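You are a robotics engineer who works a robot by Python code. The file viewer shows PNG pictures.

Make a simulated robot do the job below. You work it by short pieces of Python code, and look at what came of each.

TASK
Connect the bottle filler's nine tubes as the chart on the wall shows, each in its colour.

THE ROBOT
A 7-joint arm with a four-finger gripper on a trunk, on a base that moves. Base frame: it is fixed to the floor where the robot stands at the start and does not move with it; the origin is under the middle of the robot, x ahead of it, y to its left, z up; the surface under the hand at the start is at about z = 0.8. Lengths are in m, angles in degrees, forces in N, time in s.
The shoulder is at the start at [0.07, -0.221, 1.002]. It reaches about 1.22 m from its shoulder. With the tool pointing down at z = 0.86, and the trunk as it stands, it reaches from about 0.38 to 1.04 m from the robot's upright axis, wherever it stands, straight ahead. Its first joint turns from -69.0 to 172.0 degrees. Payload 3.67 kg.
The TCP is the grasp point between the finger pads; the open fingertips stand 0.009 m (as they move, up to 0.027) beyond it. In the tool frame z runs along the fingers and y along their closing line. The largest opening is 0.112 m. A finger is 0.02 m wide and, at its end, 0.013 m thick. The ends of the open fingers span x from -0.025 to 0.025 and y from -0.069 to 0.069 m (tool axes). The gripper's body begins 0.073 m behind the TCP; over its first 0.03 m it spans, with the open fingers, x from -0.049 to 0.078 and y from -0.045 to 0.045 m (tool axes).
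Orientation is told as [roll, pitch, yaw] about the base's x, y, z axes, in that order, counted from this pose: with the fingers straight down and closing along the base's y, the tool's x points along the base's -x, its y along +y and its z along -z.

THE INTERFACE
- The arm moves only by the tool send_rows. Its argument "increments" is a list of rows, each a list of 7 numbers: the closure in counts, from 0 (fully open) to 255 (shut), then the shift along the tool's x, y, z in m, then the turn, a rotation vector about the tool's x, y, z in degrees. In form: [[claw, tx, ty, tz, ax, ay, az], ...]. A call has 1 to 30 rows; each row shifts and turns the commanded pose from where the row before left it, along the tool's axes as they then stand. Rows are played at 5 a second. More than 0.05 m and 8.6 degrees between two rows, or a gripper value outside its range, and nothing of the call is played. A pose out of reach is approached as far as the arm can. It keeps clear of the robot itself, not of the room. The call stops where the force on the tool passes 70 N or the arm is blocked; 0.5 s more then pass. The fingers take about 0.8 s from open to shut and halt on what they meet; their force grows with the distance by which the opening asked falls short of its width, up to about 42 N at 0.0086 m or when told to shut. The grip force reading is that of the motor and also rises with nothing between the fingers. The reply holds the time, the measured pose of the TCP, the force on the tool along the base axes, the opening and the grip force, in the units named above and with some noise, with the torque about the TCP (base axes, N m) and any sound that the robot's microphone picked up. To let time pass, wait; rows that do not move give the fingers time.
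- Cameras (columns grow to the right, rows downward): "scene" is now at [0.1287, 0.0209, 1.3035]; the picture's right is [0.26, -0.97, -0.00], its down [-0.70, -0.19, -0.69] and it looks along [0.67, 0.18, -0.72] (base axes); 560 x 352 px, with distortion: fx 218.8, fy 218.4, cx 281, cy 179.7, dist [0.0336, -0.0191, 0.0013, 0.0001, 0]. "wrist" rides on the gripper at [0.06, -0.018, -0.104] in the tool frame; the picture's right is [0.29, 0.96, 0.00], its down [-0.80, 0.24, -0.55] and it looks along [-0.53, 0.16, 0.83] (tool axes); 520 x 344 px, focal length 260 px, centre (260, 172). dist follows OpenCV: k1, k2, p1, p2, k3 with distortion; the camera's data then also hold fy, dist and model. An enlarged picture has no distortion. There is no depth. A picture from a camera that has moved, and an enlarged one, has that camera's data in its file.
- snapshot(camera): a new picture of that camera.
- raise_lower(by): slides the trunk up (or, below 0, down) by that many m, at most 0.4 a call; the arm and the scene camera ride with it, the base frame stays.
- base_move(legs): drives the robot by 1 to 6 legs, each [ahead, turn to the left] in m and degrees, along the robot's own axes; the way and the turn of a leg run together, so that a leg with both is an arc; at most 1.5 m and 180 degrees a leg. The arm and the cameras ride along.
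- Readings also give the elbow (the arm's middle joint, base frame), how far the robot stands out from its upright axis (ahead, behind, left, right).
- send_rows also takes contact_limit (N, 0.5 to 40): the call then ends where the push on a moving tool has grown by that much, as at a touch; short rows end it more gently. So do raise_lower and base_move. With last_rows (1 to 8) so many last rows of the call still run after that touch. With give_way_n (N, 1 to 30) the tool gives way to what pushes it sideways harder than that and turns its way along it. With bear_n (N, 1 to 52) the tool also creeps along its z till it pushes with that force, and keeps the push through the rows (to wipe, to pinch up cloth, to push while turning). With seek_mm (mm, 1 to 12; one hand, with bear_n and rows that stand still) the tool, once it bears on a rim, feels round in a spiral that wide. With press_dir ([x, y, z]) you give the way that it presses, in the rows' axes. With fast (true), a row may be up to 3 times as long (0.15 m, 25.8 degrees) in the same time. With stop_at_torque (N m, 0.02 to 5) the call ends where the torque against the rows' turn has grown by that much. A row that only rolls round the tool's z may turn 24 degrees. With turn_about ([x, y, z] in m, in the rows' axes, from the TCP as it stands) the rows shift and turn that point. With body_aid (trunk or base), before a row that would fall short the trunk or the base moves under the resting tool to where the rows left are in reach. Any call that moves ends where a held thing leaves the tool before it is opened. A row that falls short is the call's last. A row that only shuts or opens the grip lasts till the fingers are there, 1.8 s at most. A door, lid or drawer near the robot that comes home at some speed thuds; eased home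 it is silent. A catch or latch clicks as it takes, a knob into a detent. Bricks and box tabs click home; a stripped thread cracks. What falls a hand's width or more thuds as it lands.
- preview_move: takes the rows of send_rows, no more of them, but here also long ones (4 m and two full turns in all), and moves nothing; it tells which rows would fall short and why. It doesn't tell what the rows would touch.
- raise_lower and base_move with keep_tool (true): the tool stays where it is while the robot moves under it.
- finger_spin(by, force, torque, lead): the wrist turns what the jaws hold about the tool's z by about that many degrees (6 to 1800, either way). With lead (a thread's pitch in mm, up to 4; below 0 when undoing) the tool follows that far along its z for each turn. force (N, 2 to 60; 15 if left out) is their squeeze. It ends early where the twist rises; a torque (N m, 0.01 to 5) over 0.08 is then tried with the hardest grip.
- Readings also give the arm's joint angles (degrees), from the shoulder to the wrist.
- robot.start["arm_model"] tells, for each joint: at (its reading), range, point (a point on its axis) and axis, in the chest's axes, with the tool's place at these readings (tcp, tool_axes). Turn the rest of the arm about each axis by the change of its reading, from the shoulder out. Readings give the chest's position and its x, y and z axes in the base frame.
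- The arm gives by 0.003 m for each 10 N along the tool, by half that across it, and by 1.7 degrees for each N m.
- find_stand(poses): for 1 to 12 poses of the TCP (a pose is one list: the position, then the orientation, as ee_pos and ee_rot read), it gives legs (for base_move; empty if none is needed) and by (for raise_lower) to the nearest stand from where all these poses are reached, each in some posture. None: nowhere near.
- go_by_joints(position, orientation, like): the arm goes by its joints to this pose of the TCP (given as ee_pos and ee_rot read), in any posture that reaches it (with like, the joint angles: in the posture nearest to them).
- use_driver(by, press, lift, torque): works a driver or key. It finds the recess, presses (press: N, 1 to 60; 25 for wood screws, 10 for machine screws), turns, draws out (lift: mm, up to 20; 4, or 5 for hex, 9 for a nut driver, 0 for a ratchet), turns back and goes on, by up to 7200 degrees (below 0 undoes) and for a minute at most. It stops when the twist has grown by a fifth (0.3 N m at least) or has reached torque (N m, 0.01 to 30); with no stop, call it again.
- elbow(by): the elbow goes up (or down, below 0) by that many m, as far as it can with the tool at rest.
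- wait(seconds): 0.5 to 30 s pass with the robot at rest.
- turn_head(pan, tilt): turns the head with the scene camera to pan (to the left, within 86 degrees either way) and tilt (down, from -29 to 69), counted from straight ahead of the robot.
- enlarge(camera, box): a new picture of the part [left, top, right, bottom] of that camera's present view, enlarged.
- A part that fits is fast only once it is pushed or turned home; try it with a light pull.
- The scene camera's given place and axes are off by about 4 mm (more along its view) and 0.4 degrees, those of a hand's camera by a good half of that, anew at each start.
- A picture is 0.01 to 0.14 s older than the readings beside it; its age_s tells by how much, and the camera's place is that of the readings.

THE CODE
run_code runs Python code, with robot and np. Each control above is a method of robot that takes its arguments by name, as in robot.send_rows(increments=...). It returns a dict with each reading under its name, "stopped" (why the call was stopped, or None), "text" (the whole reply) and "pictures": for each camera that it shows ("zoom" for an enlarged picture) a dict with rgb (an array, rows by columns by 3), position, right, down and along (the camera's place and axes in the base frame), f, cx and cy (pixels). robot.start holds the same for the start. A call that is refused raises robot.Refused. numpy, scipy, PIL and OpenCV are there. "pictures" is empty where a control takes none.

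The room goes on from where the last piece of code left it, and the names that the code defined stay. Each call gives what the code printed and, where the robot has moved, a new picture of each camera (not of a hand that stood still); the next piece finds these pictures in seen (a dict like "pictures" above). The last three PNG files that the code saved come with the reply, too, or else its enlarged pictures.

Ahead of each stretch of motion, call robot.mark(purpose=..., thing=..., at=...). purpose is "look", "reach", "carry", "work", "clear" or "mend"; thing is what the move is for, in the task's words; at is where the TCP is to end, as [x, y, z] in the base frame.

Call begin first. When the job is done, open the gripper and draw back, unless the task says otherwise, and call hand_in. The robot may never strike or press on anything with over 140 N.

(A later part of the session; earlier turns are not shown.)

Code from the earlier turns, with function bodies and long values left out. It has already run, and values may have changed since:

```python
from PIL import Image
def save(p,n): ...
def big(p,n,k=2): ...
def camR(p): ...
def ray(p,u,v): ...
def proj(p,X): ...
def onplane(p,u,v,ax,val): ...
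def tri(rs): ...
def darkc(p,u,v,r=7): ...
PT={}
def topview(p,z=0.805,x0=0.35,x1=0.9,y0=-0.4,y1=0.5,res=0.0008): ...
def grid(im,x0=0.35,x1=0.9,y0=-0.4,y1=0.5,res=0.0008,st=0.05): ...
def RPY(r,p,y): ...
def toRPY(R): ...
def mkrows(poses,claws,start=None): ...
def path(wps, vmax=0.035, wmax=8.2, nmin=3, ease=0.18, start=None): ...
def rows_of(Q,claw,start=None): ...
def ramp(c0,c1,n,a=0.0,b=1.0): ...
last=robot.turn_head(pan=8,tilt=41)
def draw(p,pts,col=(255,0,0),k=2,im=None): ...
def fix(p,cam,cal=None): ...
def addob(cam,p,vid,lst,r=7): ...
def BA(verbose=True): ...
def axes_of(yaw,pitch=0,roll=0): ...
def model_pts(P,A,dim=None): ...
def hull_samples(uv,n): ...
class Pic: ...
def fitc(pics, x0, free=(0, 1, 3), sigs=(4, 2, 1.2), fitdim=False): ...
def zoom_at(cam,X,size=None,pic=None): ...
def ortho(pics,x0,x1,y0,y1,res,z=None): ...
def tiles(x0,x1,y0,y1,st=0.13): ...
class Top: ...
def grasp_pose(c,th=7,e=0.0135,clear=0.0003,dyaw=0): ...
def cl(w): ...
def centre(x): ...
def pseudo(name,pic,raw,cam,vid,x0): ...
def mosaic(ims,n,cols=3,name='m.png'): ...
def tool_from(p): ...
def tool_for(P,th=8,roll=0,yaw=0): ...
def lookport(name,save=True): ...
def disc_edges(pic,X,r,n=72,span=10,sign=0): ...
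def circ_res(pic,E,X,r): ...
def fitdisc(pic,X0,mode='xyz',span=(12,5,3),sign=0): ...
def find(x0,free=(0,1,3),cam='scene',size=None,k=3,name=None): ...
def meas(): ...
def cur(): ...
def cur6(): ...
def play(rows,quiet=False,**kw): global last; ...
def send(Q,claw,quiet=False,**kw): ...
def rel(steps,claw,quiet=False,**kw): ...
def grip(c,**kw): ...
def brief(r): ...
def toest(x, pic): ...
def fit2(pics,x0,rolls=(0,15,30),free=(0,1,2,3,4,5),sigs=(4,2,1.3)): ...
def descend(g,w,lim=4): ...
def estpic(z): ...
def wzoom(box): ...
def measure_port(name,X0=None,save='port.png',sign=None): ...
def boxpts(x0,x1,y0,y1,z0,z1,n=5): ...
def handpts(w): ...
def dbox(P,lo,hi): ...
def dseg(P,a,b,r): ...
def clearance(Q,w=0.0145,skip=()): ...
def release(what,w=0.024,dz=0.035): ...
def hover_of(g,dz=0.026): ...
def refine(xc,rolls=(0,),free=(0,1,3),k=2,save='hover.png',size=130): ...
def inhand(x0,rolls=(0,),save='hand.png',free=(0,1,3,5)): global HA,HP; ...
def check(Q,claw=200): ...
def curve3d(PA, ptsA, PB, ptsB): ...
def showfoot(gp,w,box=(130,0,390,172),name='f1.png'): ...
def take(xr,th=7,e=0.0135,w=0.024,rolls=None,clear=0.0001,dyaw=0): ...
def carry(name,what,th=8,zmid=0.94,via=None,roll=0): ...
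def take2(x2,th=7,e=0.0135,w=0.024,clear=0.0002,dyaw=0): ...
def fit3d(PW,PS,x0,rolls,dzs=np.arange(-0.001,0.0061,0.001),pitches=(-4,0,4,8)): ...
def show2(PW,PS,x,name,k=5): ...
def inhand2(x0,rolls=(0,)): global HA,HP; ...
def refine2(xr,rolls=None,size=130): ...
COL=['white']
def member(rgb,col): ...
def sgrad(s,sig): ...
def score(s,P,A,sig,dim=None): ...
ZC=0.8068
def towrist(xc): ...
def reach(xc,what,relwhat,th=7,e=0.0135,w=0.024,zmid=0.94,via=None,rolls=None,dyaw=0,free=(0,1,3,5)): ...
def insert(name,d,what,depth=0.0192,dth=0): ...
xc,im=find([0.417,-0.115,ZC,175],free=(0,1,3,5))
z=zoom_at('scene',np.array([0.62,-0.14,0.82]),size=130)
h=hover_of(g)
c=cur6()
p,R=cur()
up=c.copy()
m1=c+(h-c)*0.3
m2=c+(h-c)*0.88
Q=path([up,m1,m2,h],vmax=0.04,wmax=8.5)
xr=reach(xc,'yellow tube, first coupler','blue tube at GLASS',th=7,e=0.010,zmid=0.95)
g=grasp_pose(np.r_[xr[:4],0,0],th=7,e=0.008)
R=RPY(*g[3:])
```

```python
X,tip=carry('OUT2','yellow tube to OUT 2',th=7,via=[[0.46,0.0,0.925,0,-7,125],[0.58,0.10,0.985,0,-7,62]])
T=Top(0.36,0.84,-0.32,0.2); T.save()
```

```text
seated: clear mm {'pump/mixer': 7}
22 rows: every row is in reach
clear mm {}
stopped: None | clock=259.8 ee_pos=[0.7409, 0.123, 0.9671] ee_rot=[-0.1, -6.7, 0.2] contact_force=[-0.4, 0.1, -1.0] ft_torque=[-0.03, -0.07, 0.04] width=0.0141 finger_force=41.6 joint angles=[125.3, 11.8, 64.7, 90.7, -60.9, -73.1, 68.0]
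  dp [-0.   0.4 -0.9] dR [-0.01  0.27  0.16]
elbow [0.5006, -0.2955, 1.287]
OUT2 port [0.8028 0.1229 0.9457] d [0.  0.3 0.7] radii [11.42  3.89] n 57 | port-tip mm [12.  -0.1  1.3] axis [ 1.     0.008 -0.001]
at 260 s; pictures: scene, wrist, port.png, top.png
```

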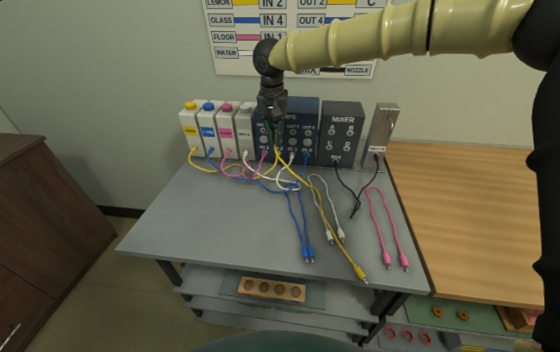

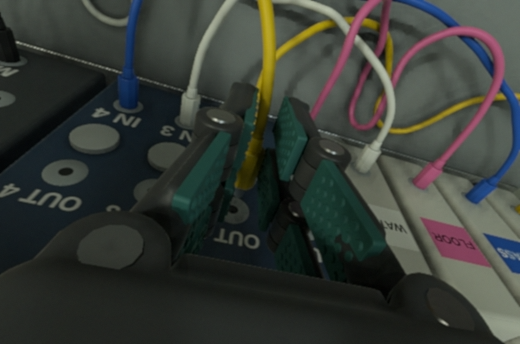

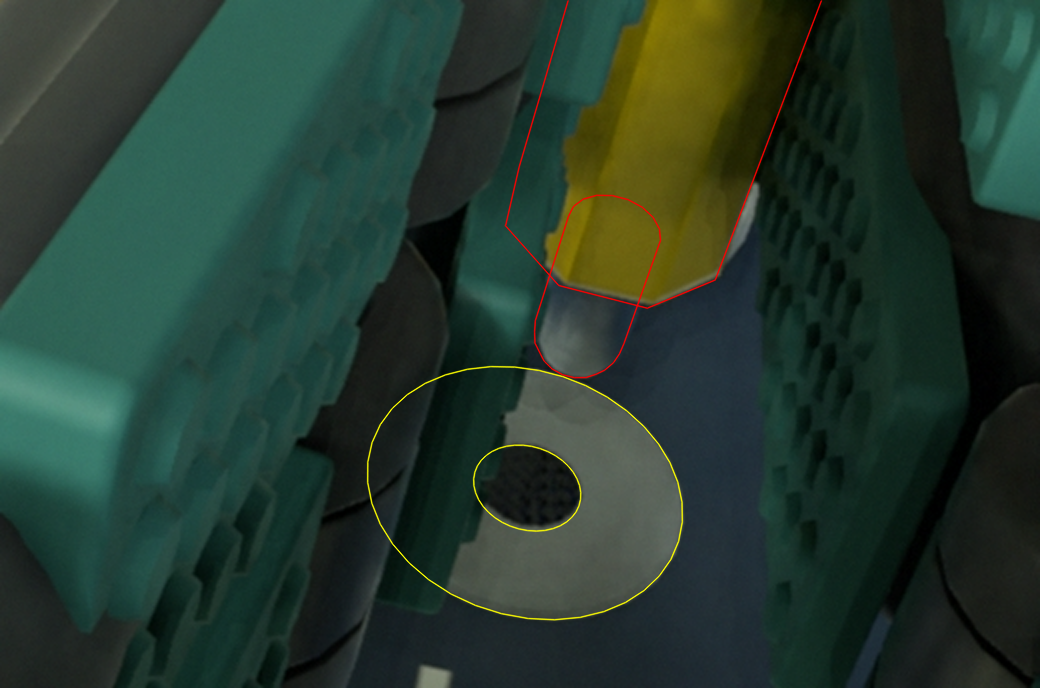

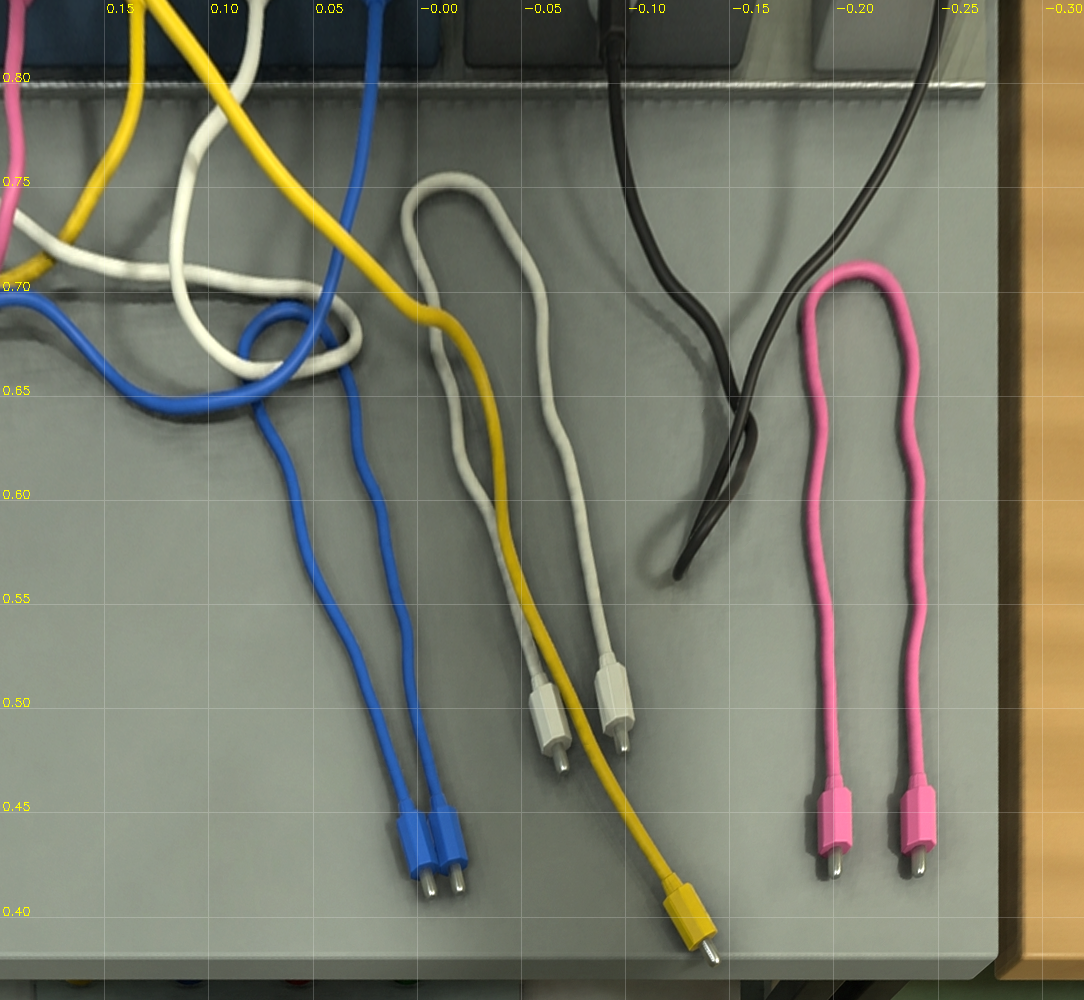

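```python
ok=insert('OUT2',X-tip+[0,-0.0001,0.0002],'yellow tube into OUT 2',depth=0.0186)
T=Top(0.34,0.60,-0.28,0.05); T.save()
```

```text
stopped: None | clock=262.8 ee_pos=[0.7665, 0.1225, 0.9692] ee_rot=[0.1, -6.4, 0.0] contact_force=[-13.4, 0.5, 1.4] ft_torque=[0.08, 0.21, 0.05] width=0.0141 finger_force=41.9 joint angles=[123.9, 11.0, 64.6, 86.5, -60.6, -74.1, 65.2]
  > heard: snap
  dp [-5.4 -0.  -0. ] dR [ 0.08  0.51 -0.04]
snap True push 13.4 went [25.2 -0.2  1.5]
stopped: None | clock=263.7 ee_pos=[0.7677, 0.1231, 0.968] ee_rot=[0.3, -7.2, 0.2] contact_force=[4.8, 4.2, 0.2] ft_torque=[0.07, -0.08, 0.16] width=0.0141 finger_force=42.2 joint angles=[124.4, 11.2, 64.4, 87.3, -61.1, -73.3, 65.6]
  > mean force: [3.82, 4.47, -0.07]
  dp [ 2.   0.3 -1. ] dR [ 0.27 -0.3   0.14]
after pull: went [26.2  0.1  0.6] expected 25.5
at 264 s; pictures: scene, wrist, top.png
```

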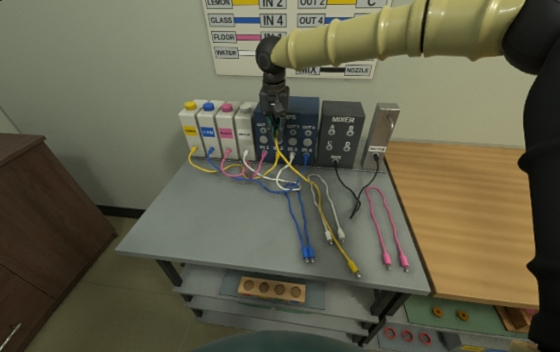

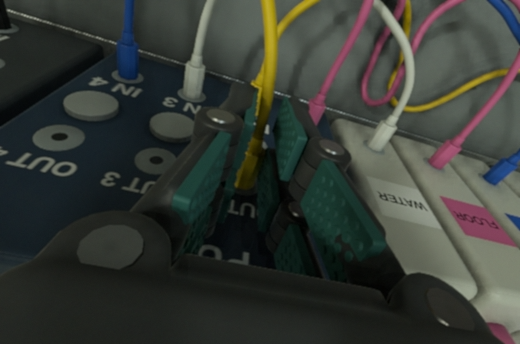

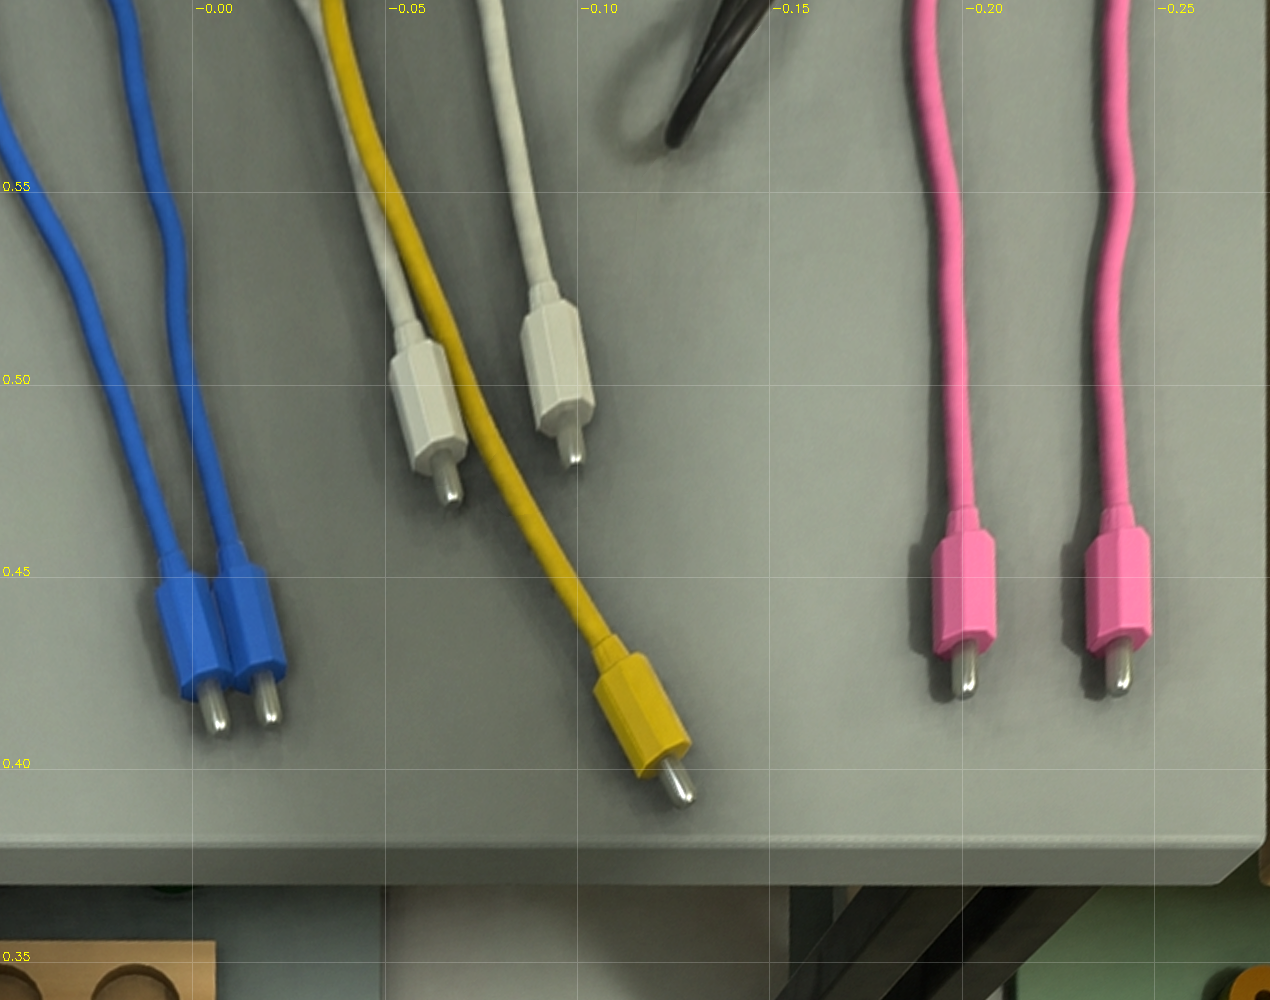

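```python
xc,im=find([0.4035,-0.1225,ZC,208],free=(0,1,3,5)); Image.fromarray(im).save('c.png')
g=grasp_pose(np.r_[xc[:4],0,0],th=7,e=0.014); h=hover_of(g); c=cur6()
m1=c+(h-c)*0.3; m1[2]=1.01; m1[5]=c[5]+(h[5]-c[5])*0.27
m2=c+(h-c)*0.88; m2[2]=0.91; m2[5]=c[5]+(h[5]-c[5])*0.8
xr=reach(xc,'yellow tube, second coupler','yellow tube at OUT 2',th=7,e=0.014,via=[m1,m2])
g=grasp_pose(np.r_[xr[:4],0,0],th=7,e=0.014); showfoot(g,0.024)
```

```text
[  0.4004  -0.122    0.8068 207.8642   0.       0.8594] 0.45
27 rows: every row is in reach
clear mm {}
stopped: None | clock=271.0 ee_pos=[0.4369, -0.1031, 0.8584] ee_rot=[0.1, -7.1, -152.1] contact_force=[-0.5, 0.4, -0.5] ft_torque=[0.01, 0.05, 0.03] width=0.0237 finger_force=0.0 joint angles=[104.6, 46.1, 86.7, 139.1, -71.6, -90.2, -115.5]
  dp [-0.2 -0.4  2.2] dR [-0.13 -0.02 -0.07]
elbow [0.4464, -0.5687, 1.0936]
wrist fit [  0.401   -0.1213   0.8078 207.9595   0.      38.4489] 0.48 d mm [0.6 0.7 0. ] dyaw 0.1
at 271 s; pictures: scene, wrist, c.png, hover.png, f1.png
```

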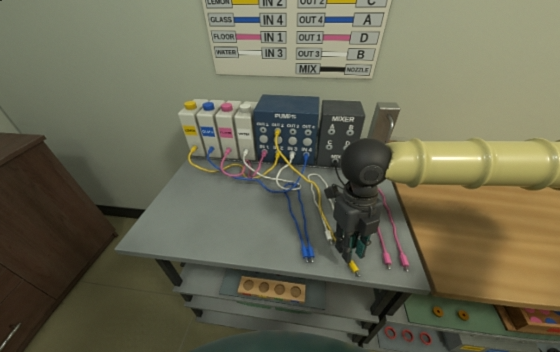

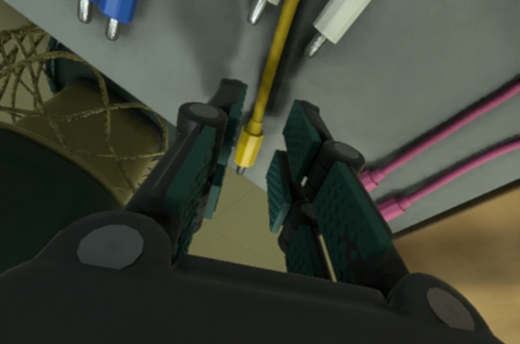

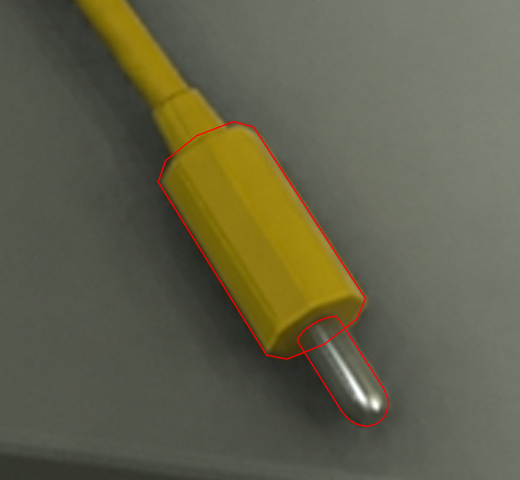

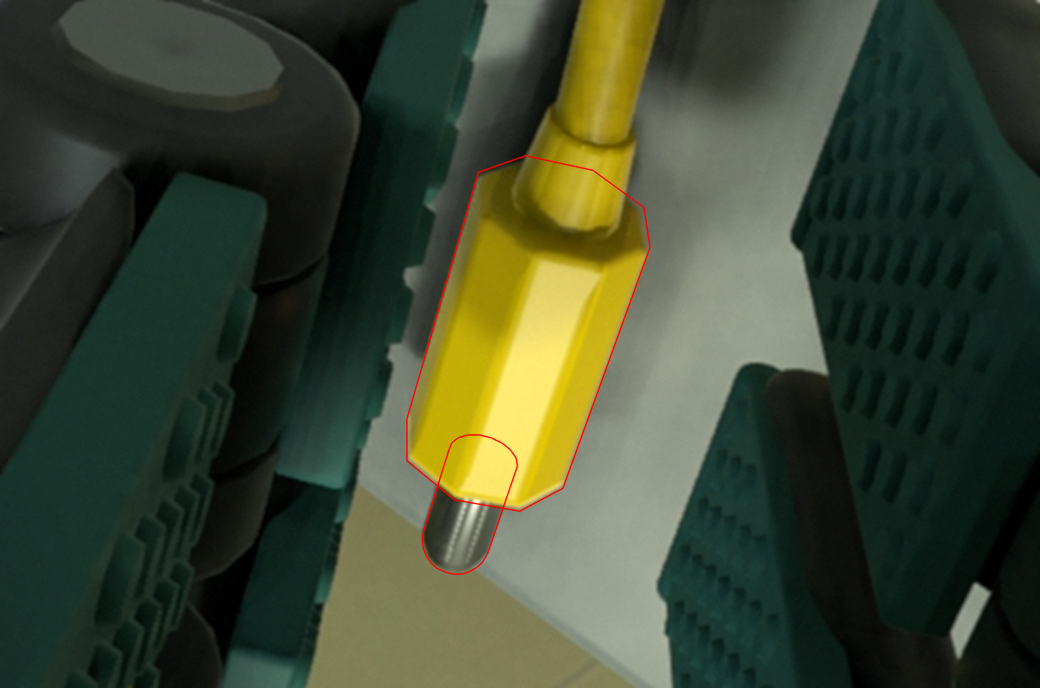

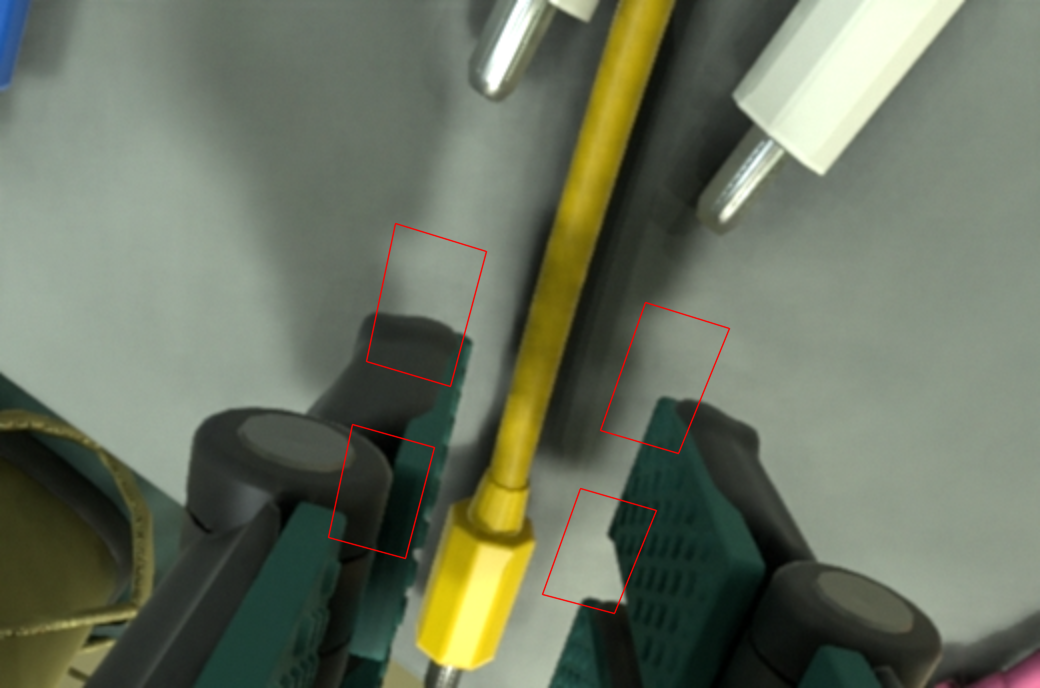

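```python
xr[2]=0.8074; xr[4]=0; xr[5]=-4
x=take(xr,e=0.014,w=0.024,rolls=(0,-6))
clearance(tool_for(PT['C']+[0.001,0,0],th=8)); print(cur6())
```

```text
stopped: stopped in row 5: the force on the tool changed by as much as was asked; the commanded pose now lies on the row's line, as far along as the tool got | clock=273.3 ee_pos=[0.4372, -0.1019, 0.83] ee_rot=[0.2, -7.0, -152.4] contact_force=[0.7, -0.5, 0.6] ft_torque=[0.03, -0.03, -0.04] width=0.0237 finger_force=0.0 joint angles=[102.4, 46.0, 84.9, 139.6, -75.2, -89.0, -115.0]
  dp [-1.1 -1.1 -0.6] dR [-0.12 -0.03 -0.32]
height over aim mm -0.6
stopped: None | clock=273.8 ee_pos=[0.4368, -0.1021, 0.8307] ee_rot=[0.1, -7.0, -152.3] contact_force=[0.9, -0.5, 0.6] ft_torque=[-0.01, 0.05, 0.04] width=0.0142 finger_force=41.9 joint angles=[102.4, 45.9, 84.9, 139.5, -75.2, -89.0, -114.9]
  > mean force: [0.09, -0.36, 0.52]
  dp [0.4 0.5 1.7] dR [-0.12  0.01 -0.25]
in hand [-38.4  -0.5  27.7] axis [-0.993 -0.003  0.122] roll -3.4 score 0.3
clear mm {'pump/mixer': 3}
[  0.4373  -0.1023   0.8302   0.0246  -7.0168 207.8929]
at 274 s; pictures: scene, wrist, hand.png
```

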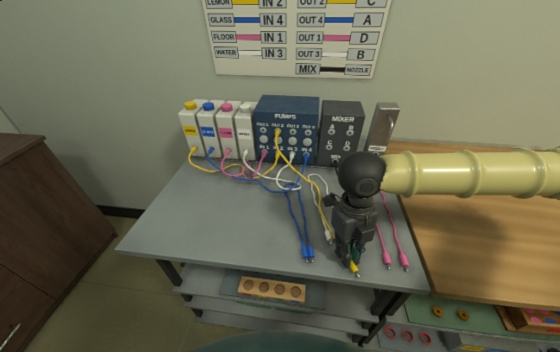

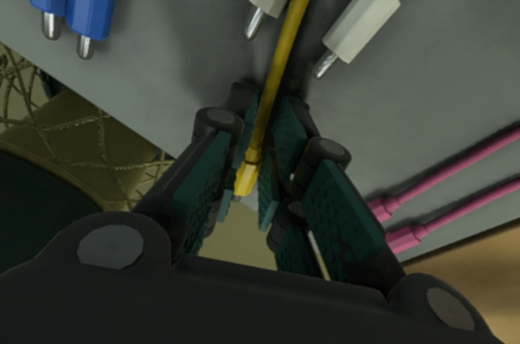

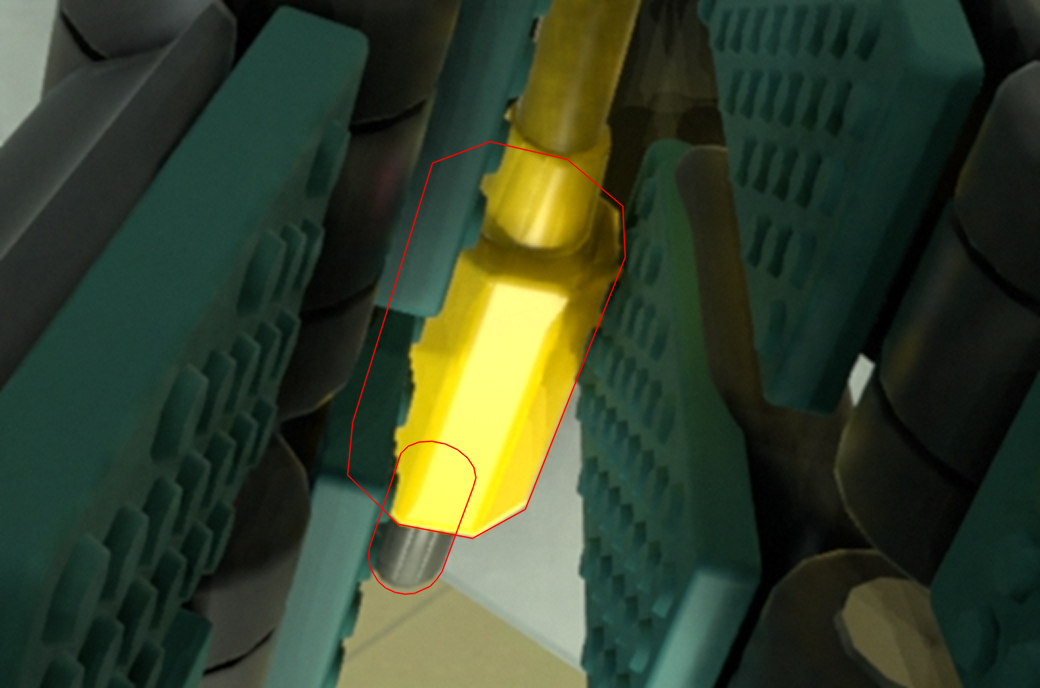

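```python
X,tip=carry('C','yellow tube to C',th=8.5,via=[[0.51,-0.06,0.93,0,-7,135],[0.595,-0.045,0.96,0,-8,50]])
T=Top(0.36,0.84,-0.32,0.2); T.save()
```

```text
seated: clear mm {'pump/mixer': 4}
26 rows: every row is in reach
clear mm {}
stopped: None | clock=279.5 ee_pos=[0.7364, -0.0564, 0.9147] ee_rot=[0.0, -8.2, 0.1] contact_force=[-0.2, 0.9, 0.1] ft_torque=[0.02, 0.03, -0.02] width=0.0142 finger_force=42.0 joint angles=[122.7, 31.2, 63.3, 104.7, -72.4, -72.7, 65.8]
  dp [ 0.8  1.3 -0.2] dR [-0.02  0.24  0.05]
elbow [0.4693, -0.4629, 1.233]
C port [ 0.8024 -0.058   0.893 ] d [ 0.   0.3 -0.2] radii [11.39  3.9 ] n 48 | port-tip mm [11.6 -0.5 -0.4] axis [ 1.    -0.003  0.025]
at 280 s; pictures: scene, wrist, port.png, top.png
```

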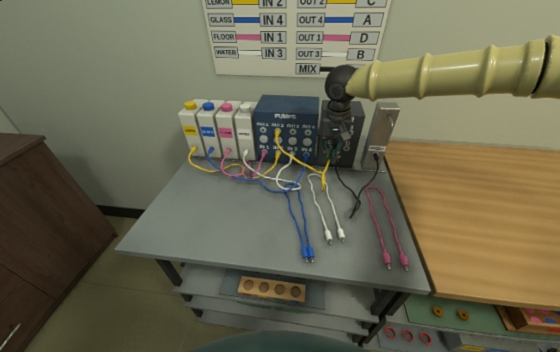

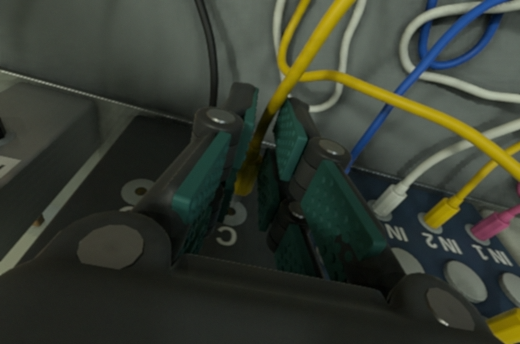

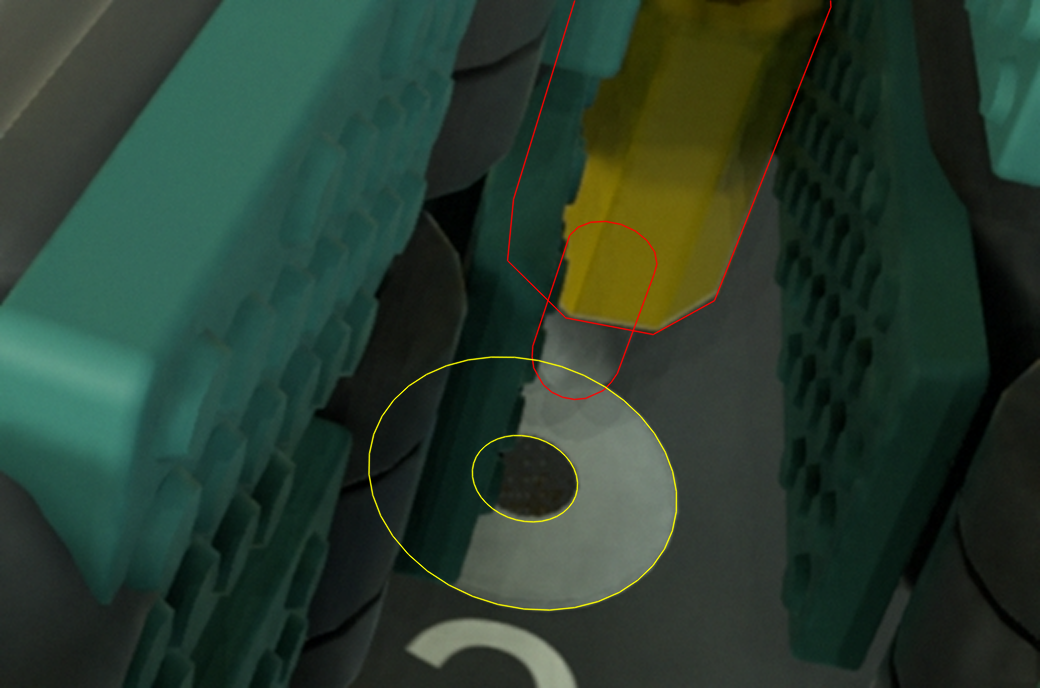

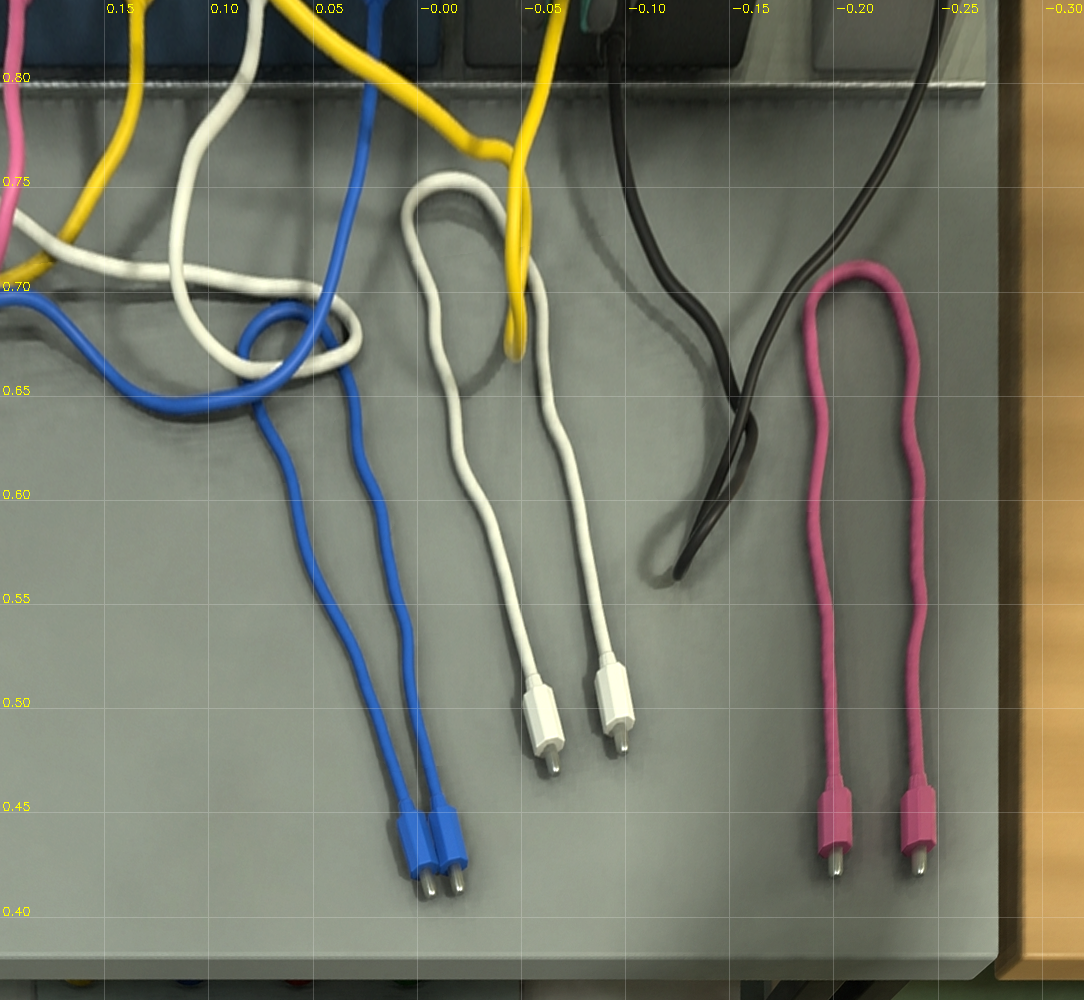

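```python
ok=insert('C',X-tip+[0,-0.0001,0.0002],'yellow tube into C',depth=0.0188)
COL[0]='pink'
xa,im1=find([0.430,-0.199,ZC,180],free=(0,1,3,5)); xb,im2=find([0.431,-0.239,ZC,180],free=(0,1,3,5)); mosaic([im1,im2],2,cols=2)
z=zoom_at('scene',np.array([0.74,-0.03,0.88]),size=130); big(z,'s.png',1.8)
```

```text
stopped: None | clock=281.9 ee_pos=[0.7615, -0.0574, 0.9138] ee_rot=[-0.2, -7.7, 0.0] contact_force=[-13.9, -2.2, 1.9] ft_torque=[-0.04, 0.27, -0.15] width=0.0142 finger_force=41.7 joint angles=[121.6, 29.9, 63.4, 100.5, -71.6, -73.4, 62.9]
  > heard: snap
  dp [-4.7  0.7 -0.7] dR [-0.17  0.7  -0.02]
snap True push 13.9 went [25.6  0.1 -0.9]
stopped: None | clock=282.9 ee_pos=[0.7613, -0.0576, 0.9134] ee_rot=[0.0, -8.3, 0.3] contact_force=[1.9, 0.5, 0.4] ft_torque=[0.03, 0.01, 0.07] width=0.0142 finger_force=41.9 joint angles=[121.8, 30.2, 63.2, 101.1, -72.0, -72.9, 63.2]
  > mean force: [1.68, 0.93, 0.36]
  dp [ 1.5  0.1 -0.5] dR [-0.07  0.16  0.22]
after pull: went [25.2 -0.6 -0.7] expected 25.1
 [  0.43    -0.1996   0.8068 180.9362   0.       0.7699] 0.47
 [  0.4306  -0.2391   0.8068 181.0076   0.       3.5472] 0.46
at 283 s; pictures: scene, wrist, m.png, s.png
```

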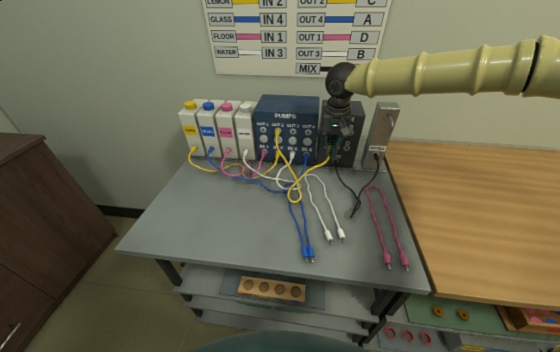

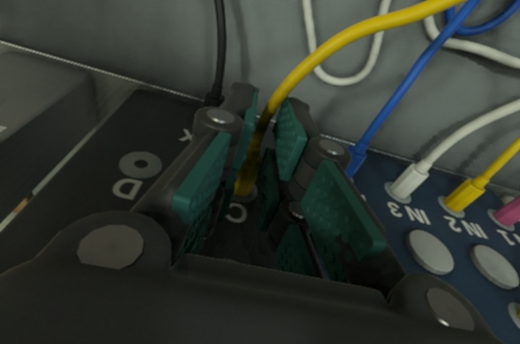

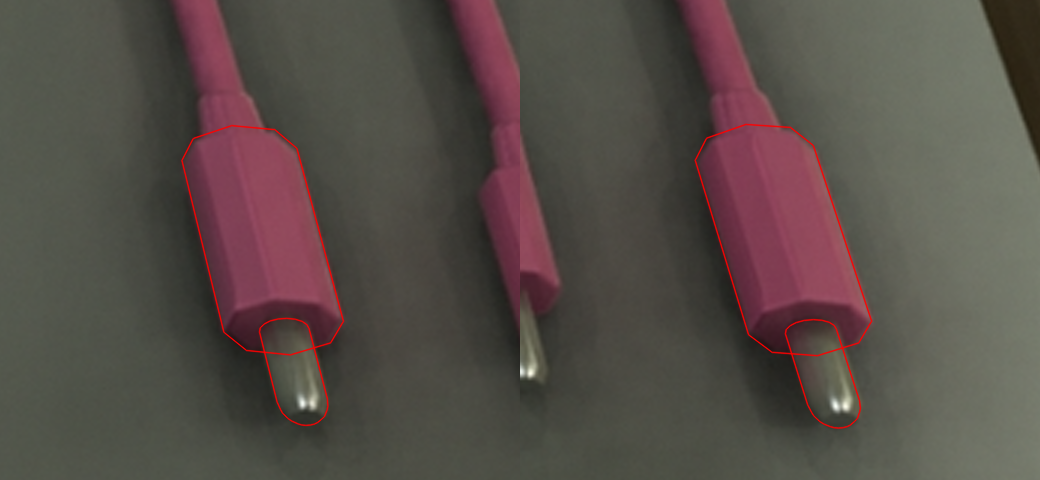

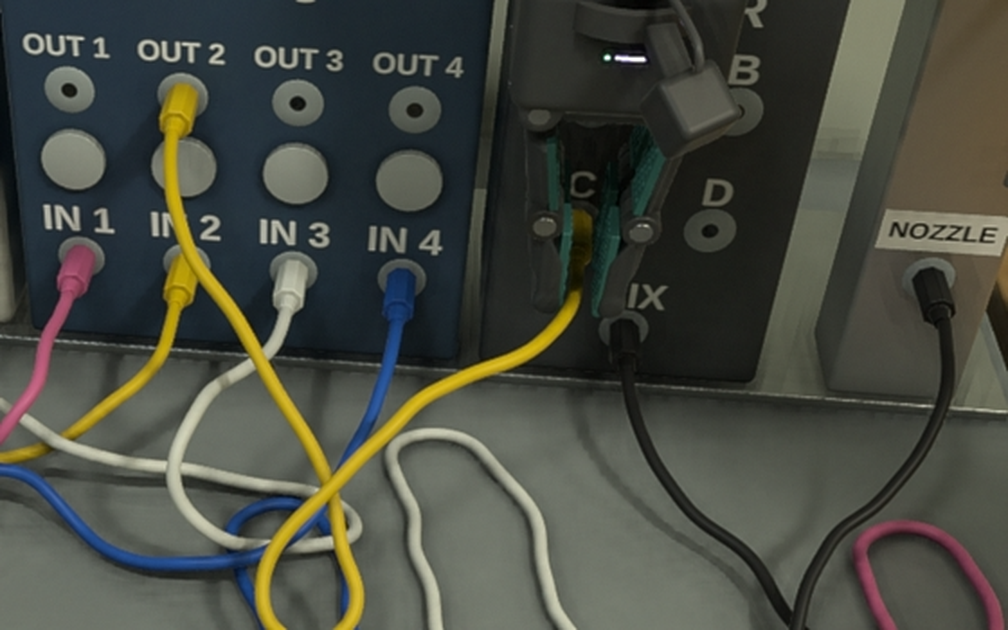

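```python
xc=xa
g=grasp_pose(np.r_[xc[:4],0,0],th=7,e=0.014); h=hover_of(g); c=cur6()
m1=c+(h-c)*0.3; m1[2]=0.97; m1[5]=c[5]+(h[5]-c[5])*0.27
m2=c+(h-c)*0.88; m2[2]=0.905; m2[5]=c[5]+(h[5]-c[5])*0.8
xr=reach(xc,'pink tube, first coupler','yellow tube at C',th=7,e=0.014,via=[m1,m2])
g=grasp_pose(np.r_[xr[:4],0,0],th=7,e=0.014); showfoot(g,0.024)
z=zoom_at('scene',np.array([0.78,-0.03,0.9]),size=100); big(z,'s.png',1.8)
```

```text
24 rows: every row is in reach
clear mm {}
stopped: None | clock=289.0 ee_pos=[0.4723, -0.1971, 0.8558] ee_rot=[-0.3, -7.2, -179.1] contact_force=[0.0, -0.7, 0.3] ft_torque=[0.01, -0.03, -0.01] width=0.024 finger_force=0.0 joint angles=[109.3, 60.1, 79.5, 136.9, -71.9, -89.2, -105.4]
  dp [-0.   0.6 -0.2] dR [ 0.22  0.18 -0.05]
elbow [0.3453, -0.6525, 1.0904]
wrist fit [  0.4312  -0.1996   0.8078 181.1292   0.      -0.3131] 0.51 d mm [ 1.2 -0.1  0. ] dyaw 0.2
at 289 s; pictures: scene, wrist, hover.png, f1.png, s.png
```

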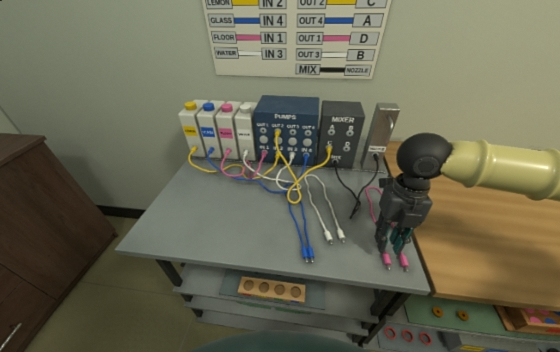

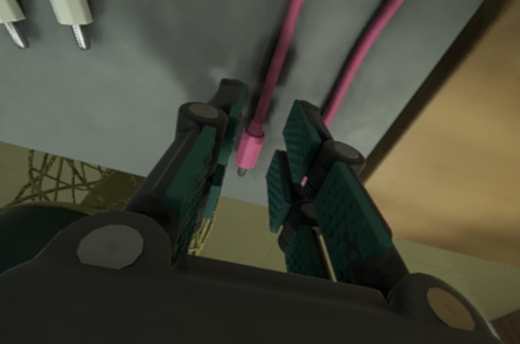

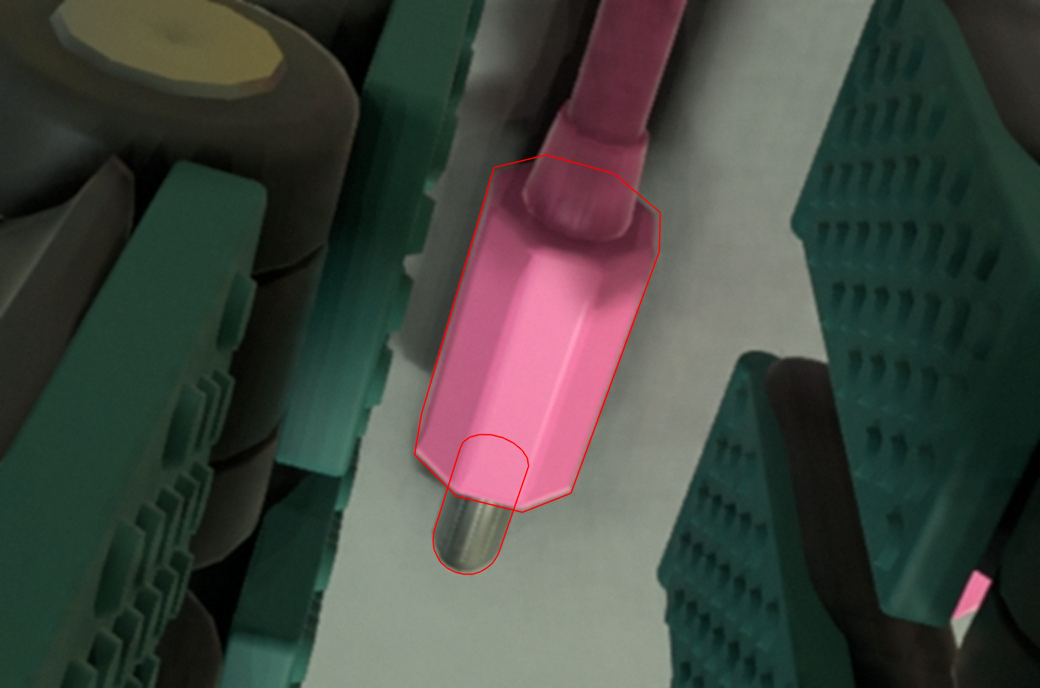

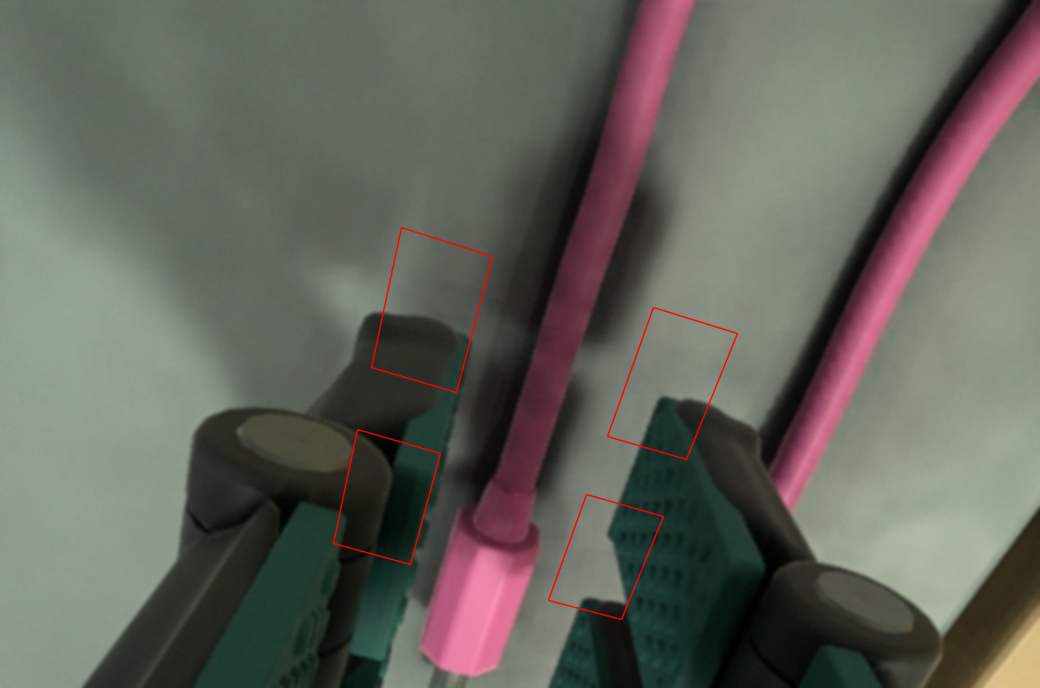

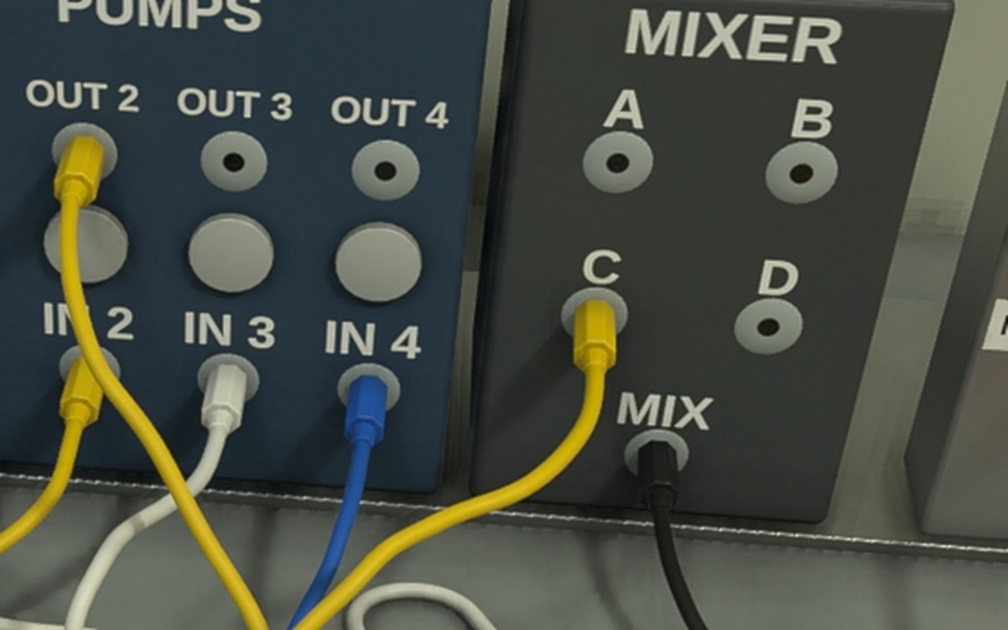

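```python
xr[2]=0.8074; xr[4]=0; xr[5]=0
x=take(xr,e=0.014,w=0.024)
clearance(tool_for(PT['D']+[0.001,0,0],th=8.5)); print(cur6())
```

```text
stopped: None | clock=290.7 ee_pos=[0.4748, -0.1988, 0.83] ee_rot=[-0.1, -7.1, -179.2] contact_force=[-0.1, 0.4, 1.0] ft_torque=[-0.01, -0.03, -0.01] width=0.024 finger_force=0.1 joint angles=[107.8, 60.1, 77.5, 137.2, -74.8, -87.4, -105.4]
  dp [ 1.  -0.7  1.2] dR [ 0.13  0.19 -0.38]
height over aim mm 1.2
stopped: None | clock=291.2 ee_pos=[0.4749, -0.1987, 0.8299] ee_rot=[0.1, -7.2, -179.0] contact_force=[0.9, -0.2, 0.3] ft_torque=[0.01, 0.0, 0.0] width=0.014 finger_force=41.8 joint angles=[107.9, 59.9, 77.4, 137.3, -75.0, -87.6, -105.5]
  > mean force: [-0.11, -0.45, 0.3]
  dp [ 0.8  0.8 -0.4] dR [-0.13  0.09  0.04]
in hand [-39.3  -0.1  27.9] axis [-0.992  0.024  0.123] roll -2.3 score 0.33
clear mm {'pump/mixer': 5}
[  0.4744  -0.1987   0.8302  -0.0024  -7.0699 181.0446]
at 291 s; pictures: scene, wrist, hand.png
```

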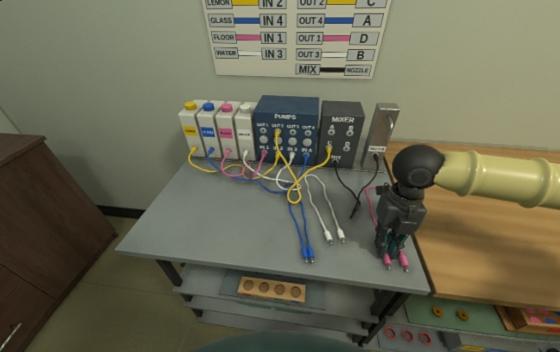

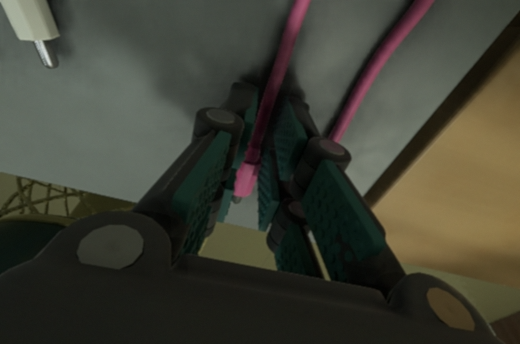

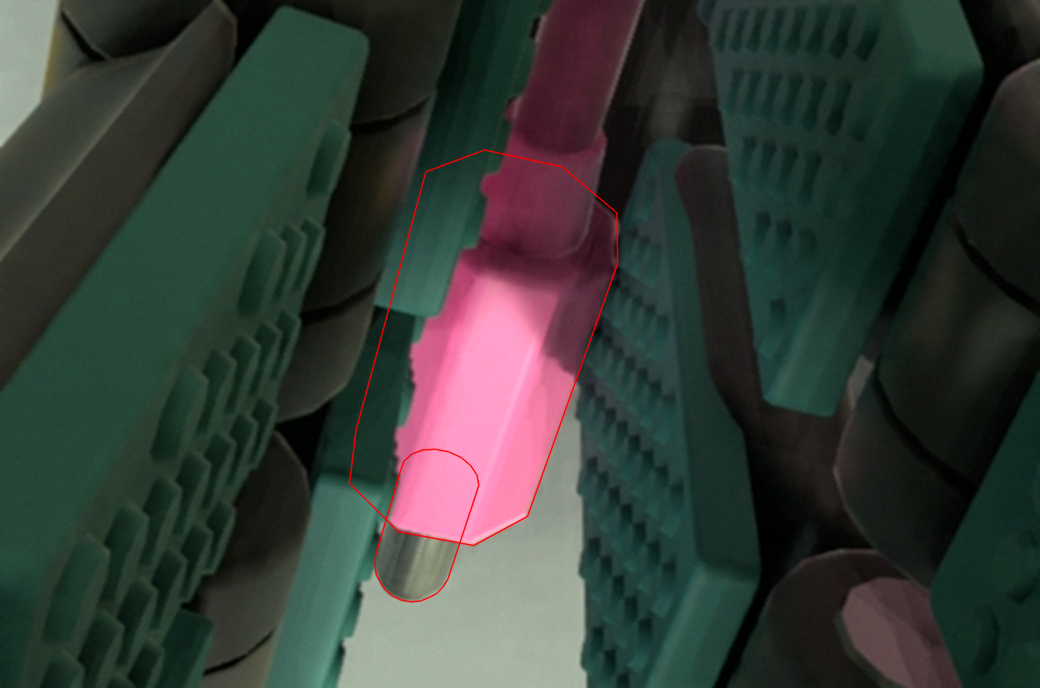

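```python
X,tip=carry('D','pink tube to D',th=8.5,via=[[0.52,-0.125,0.935,0,-7,125],[0.615,-0.085,0.975,0,-8,55]])
T=Top(0.36,0.84,-0.32,0.2); T.save()
```

```text
seated: clear mm {'pump/mixer': 5}
23 rows: every row is in reach
clear mm {}
stopped: None | clock=296.3 ee_pos=[0.7309, -0.1197, 0.9149] ee_rot=[-0.1, -8.9, 0.2] contact_force=[-0.8, 0.6, -0.1] ft_torque=[0.04, -0.05, 0.0] width=0.014 finger_force=42.1 joint angles=[124.3, 37.3, 61.2, 107.6, -74.1, -72.6, 62.6]
  dp [-3.1 -1.4 -0.9] dR [-0.05 -0.4   0.15]
elbow [0.4391, -0.5125, 1.2291]
D port [ 0.8024 -0.1191  0.8916] d [ 0.  -0.9 -1.6] radii [11.53  3.97] n 57 | port-tip mm [15.   0.1 -1.1] axis [0.999 0.025 0.027]
at 296 s; pictures: scene, wrist, port.png, top.png
```

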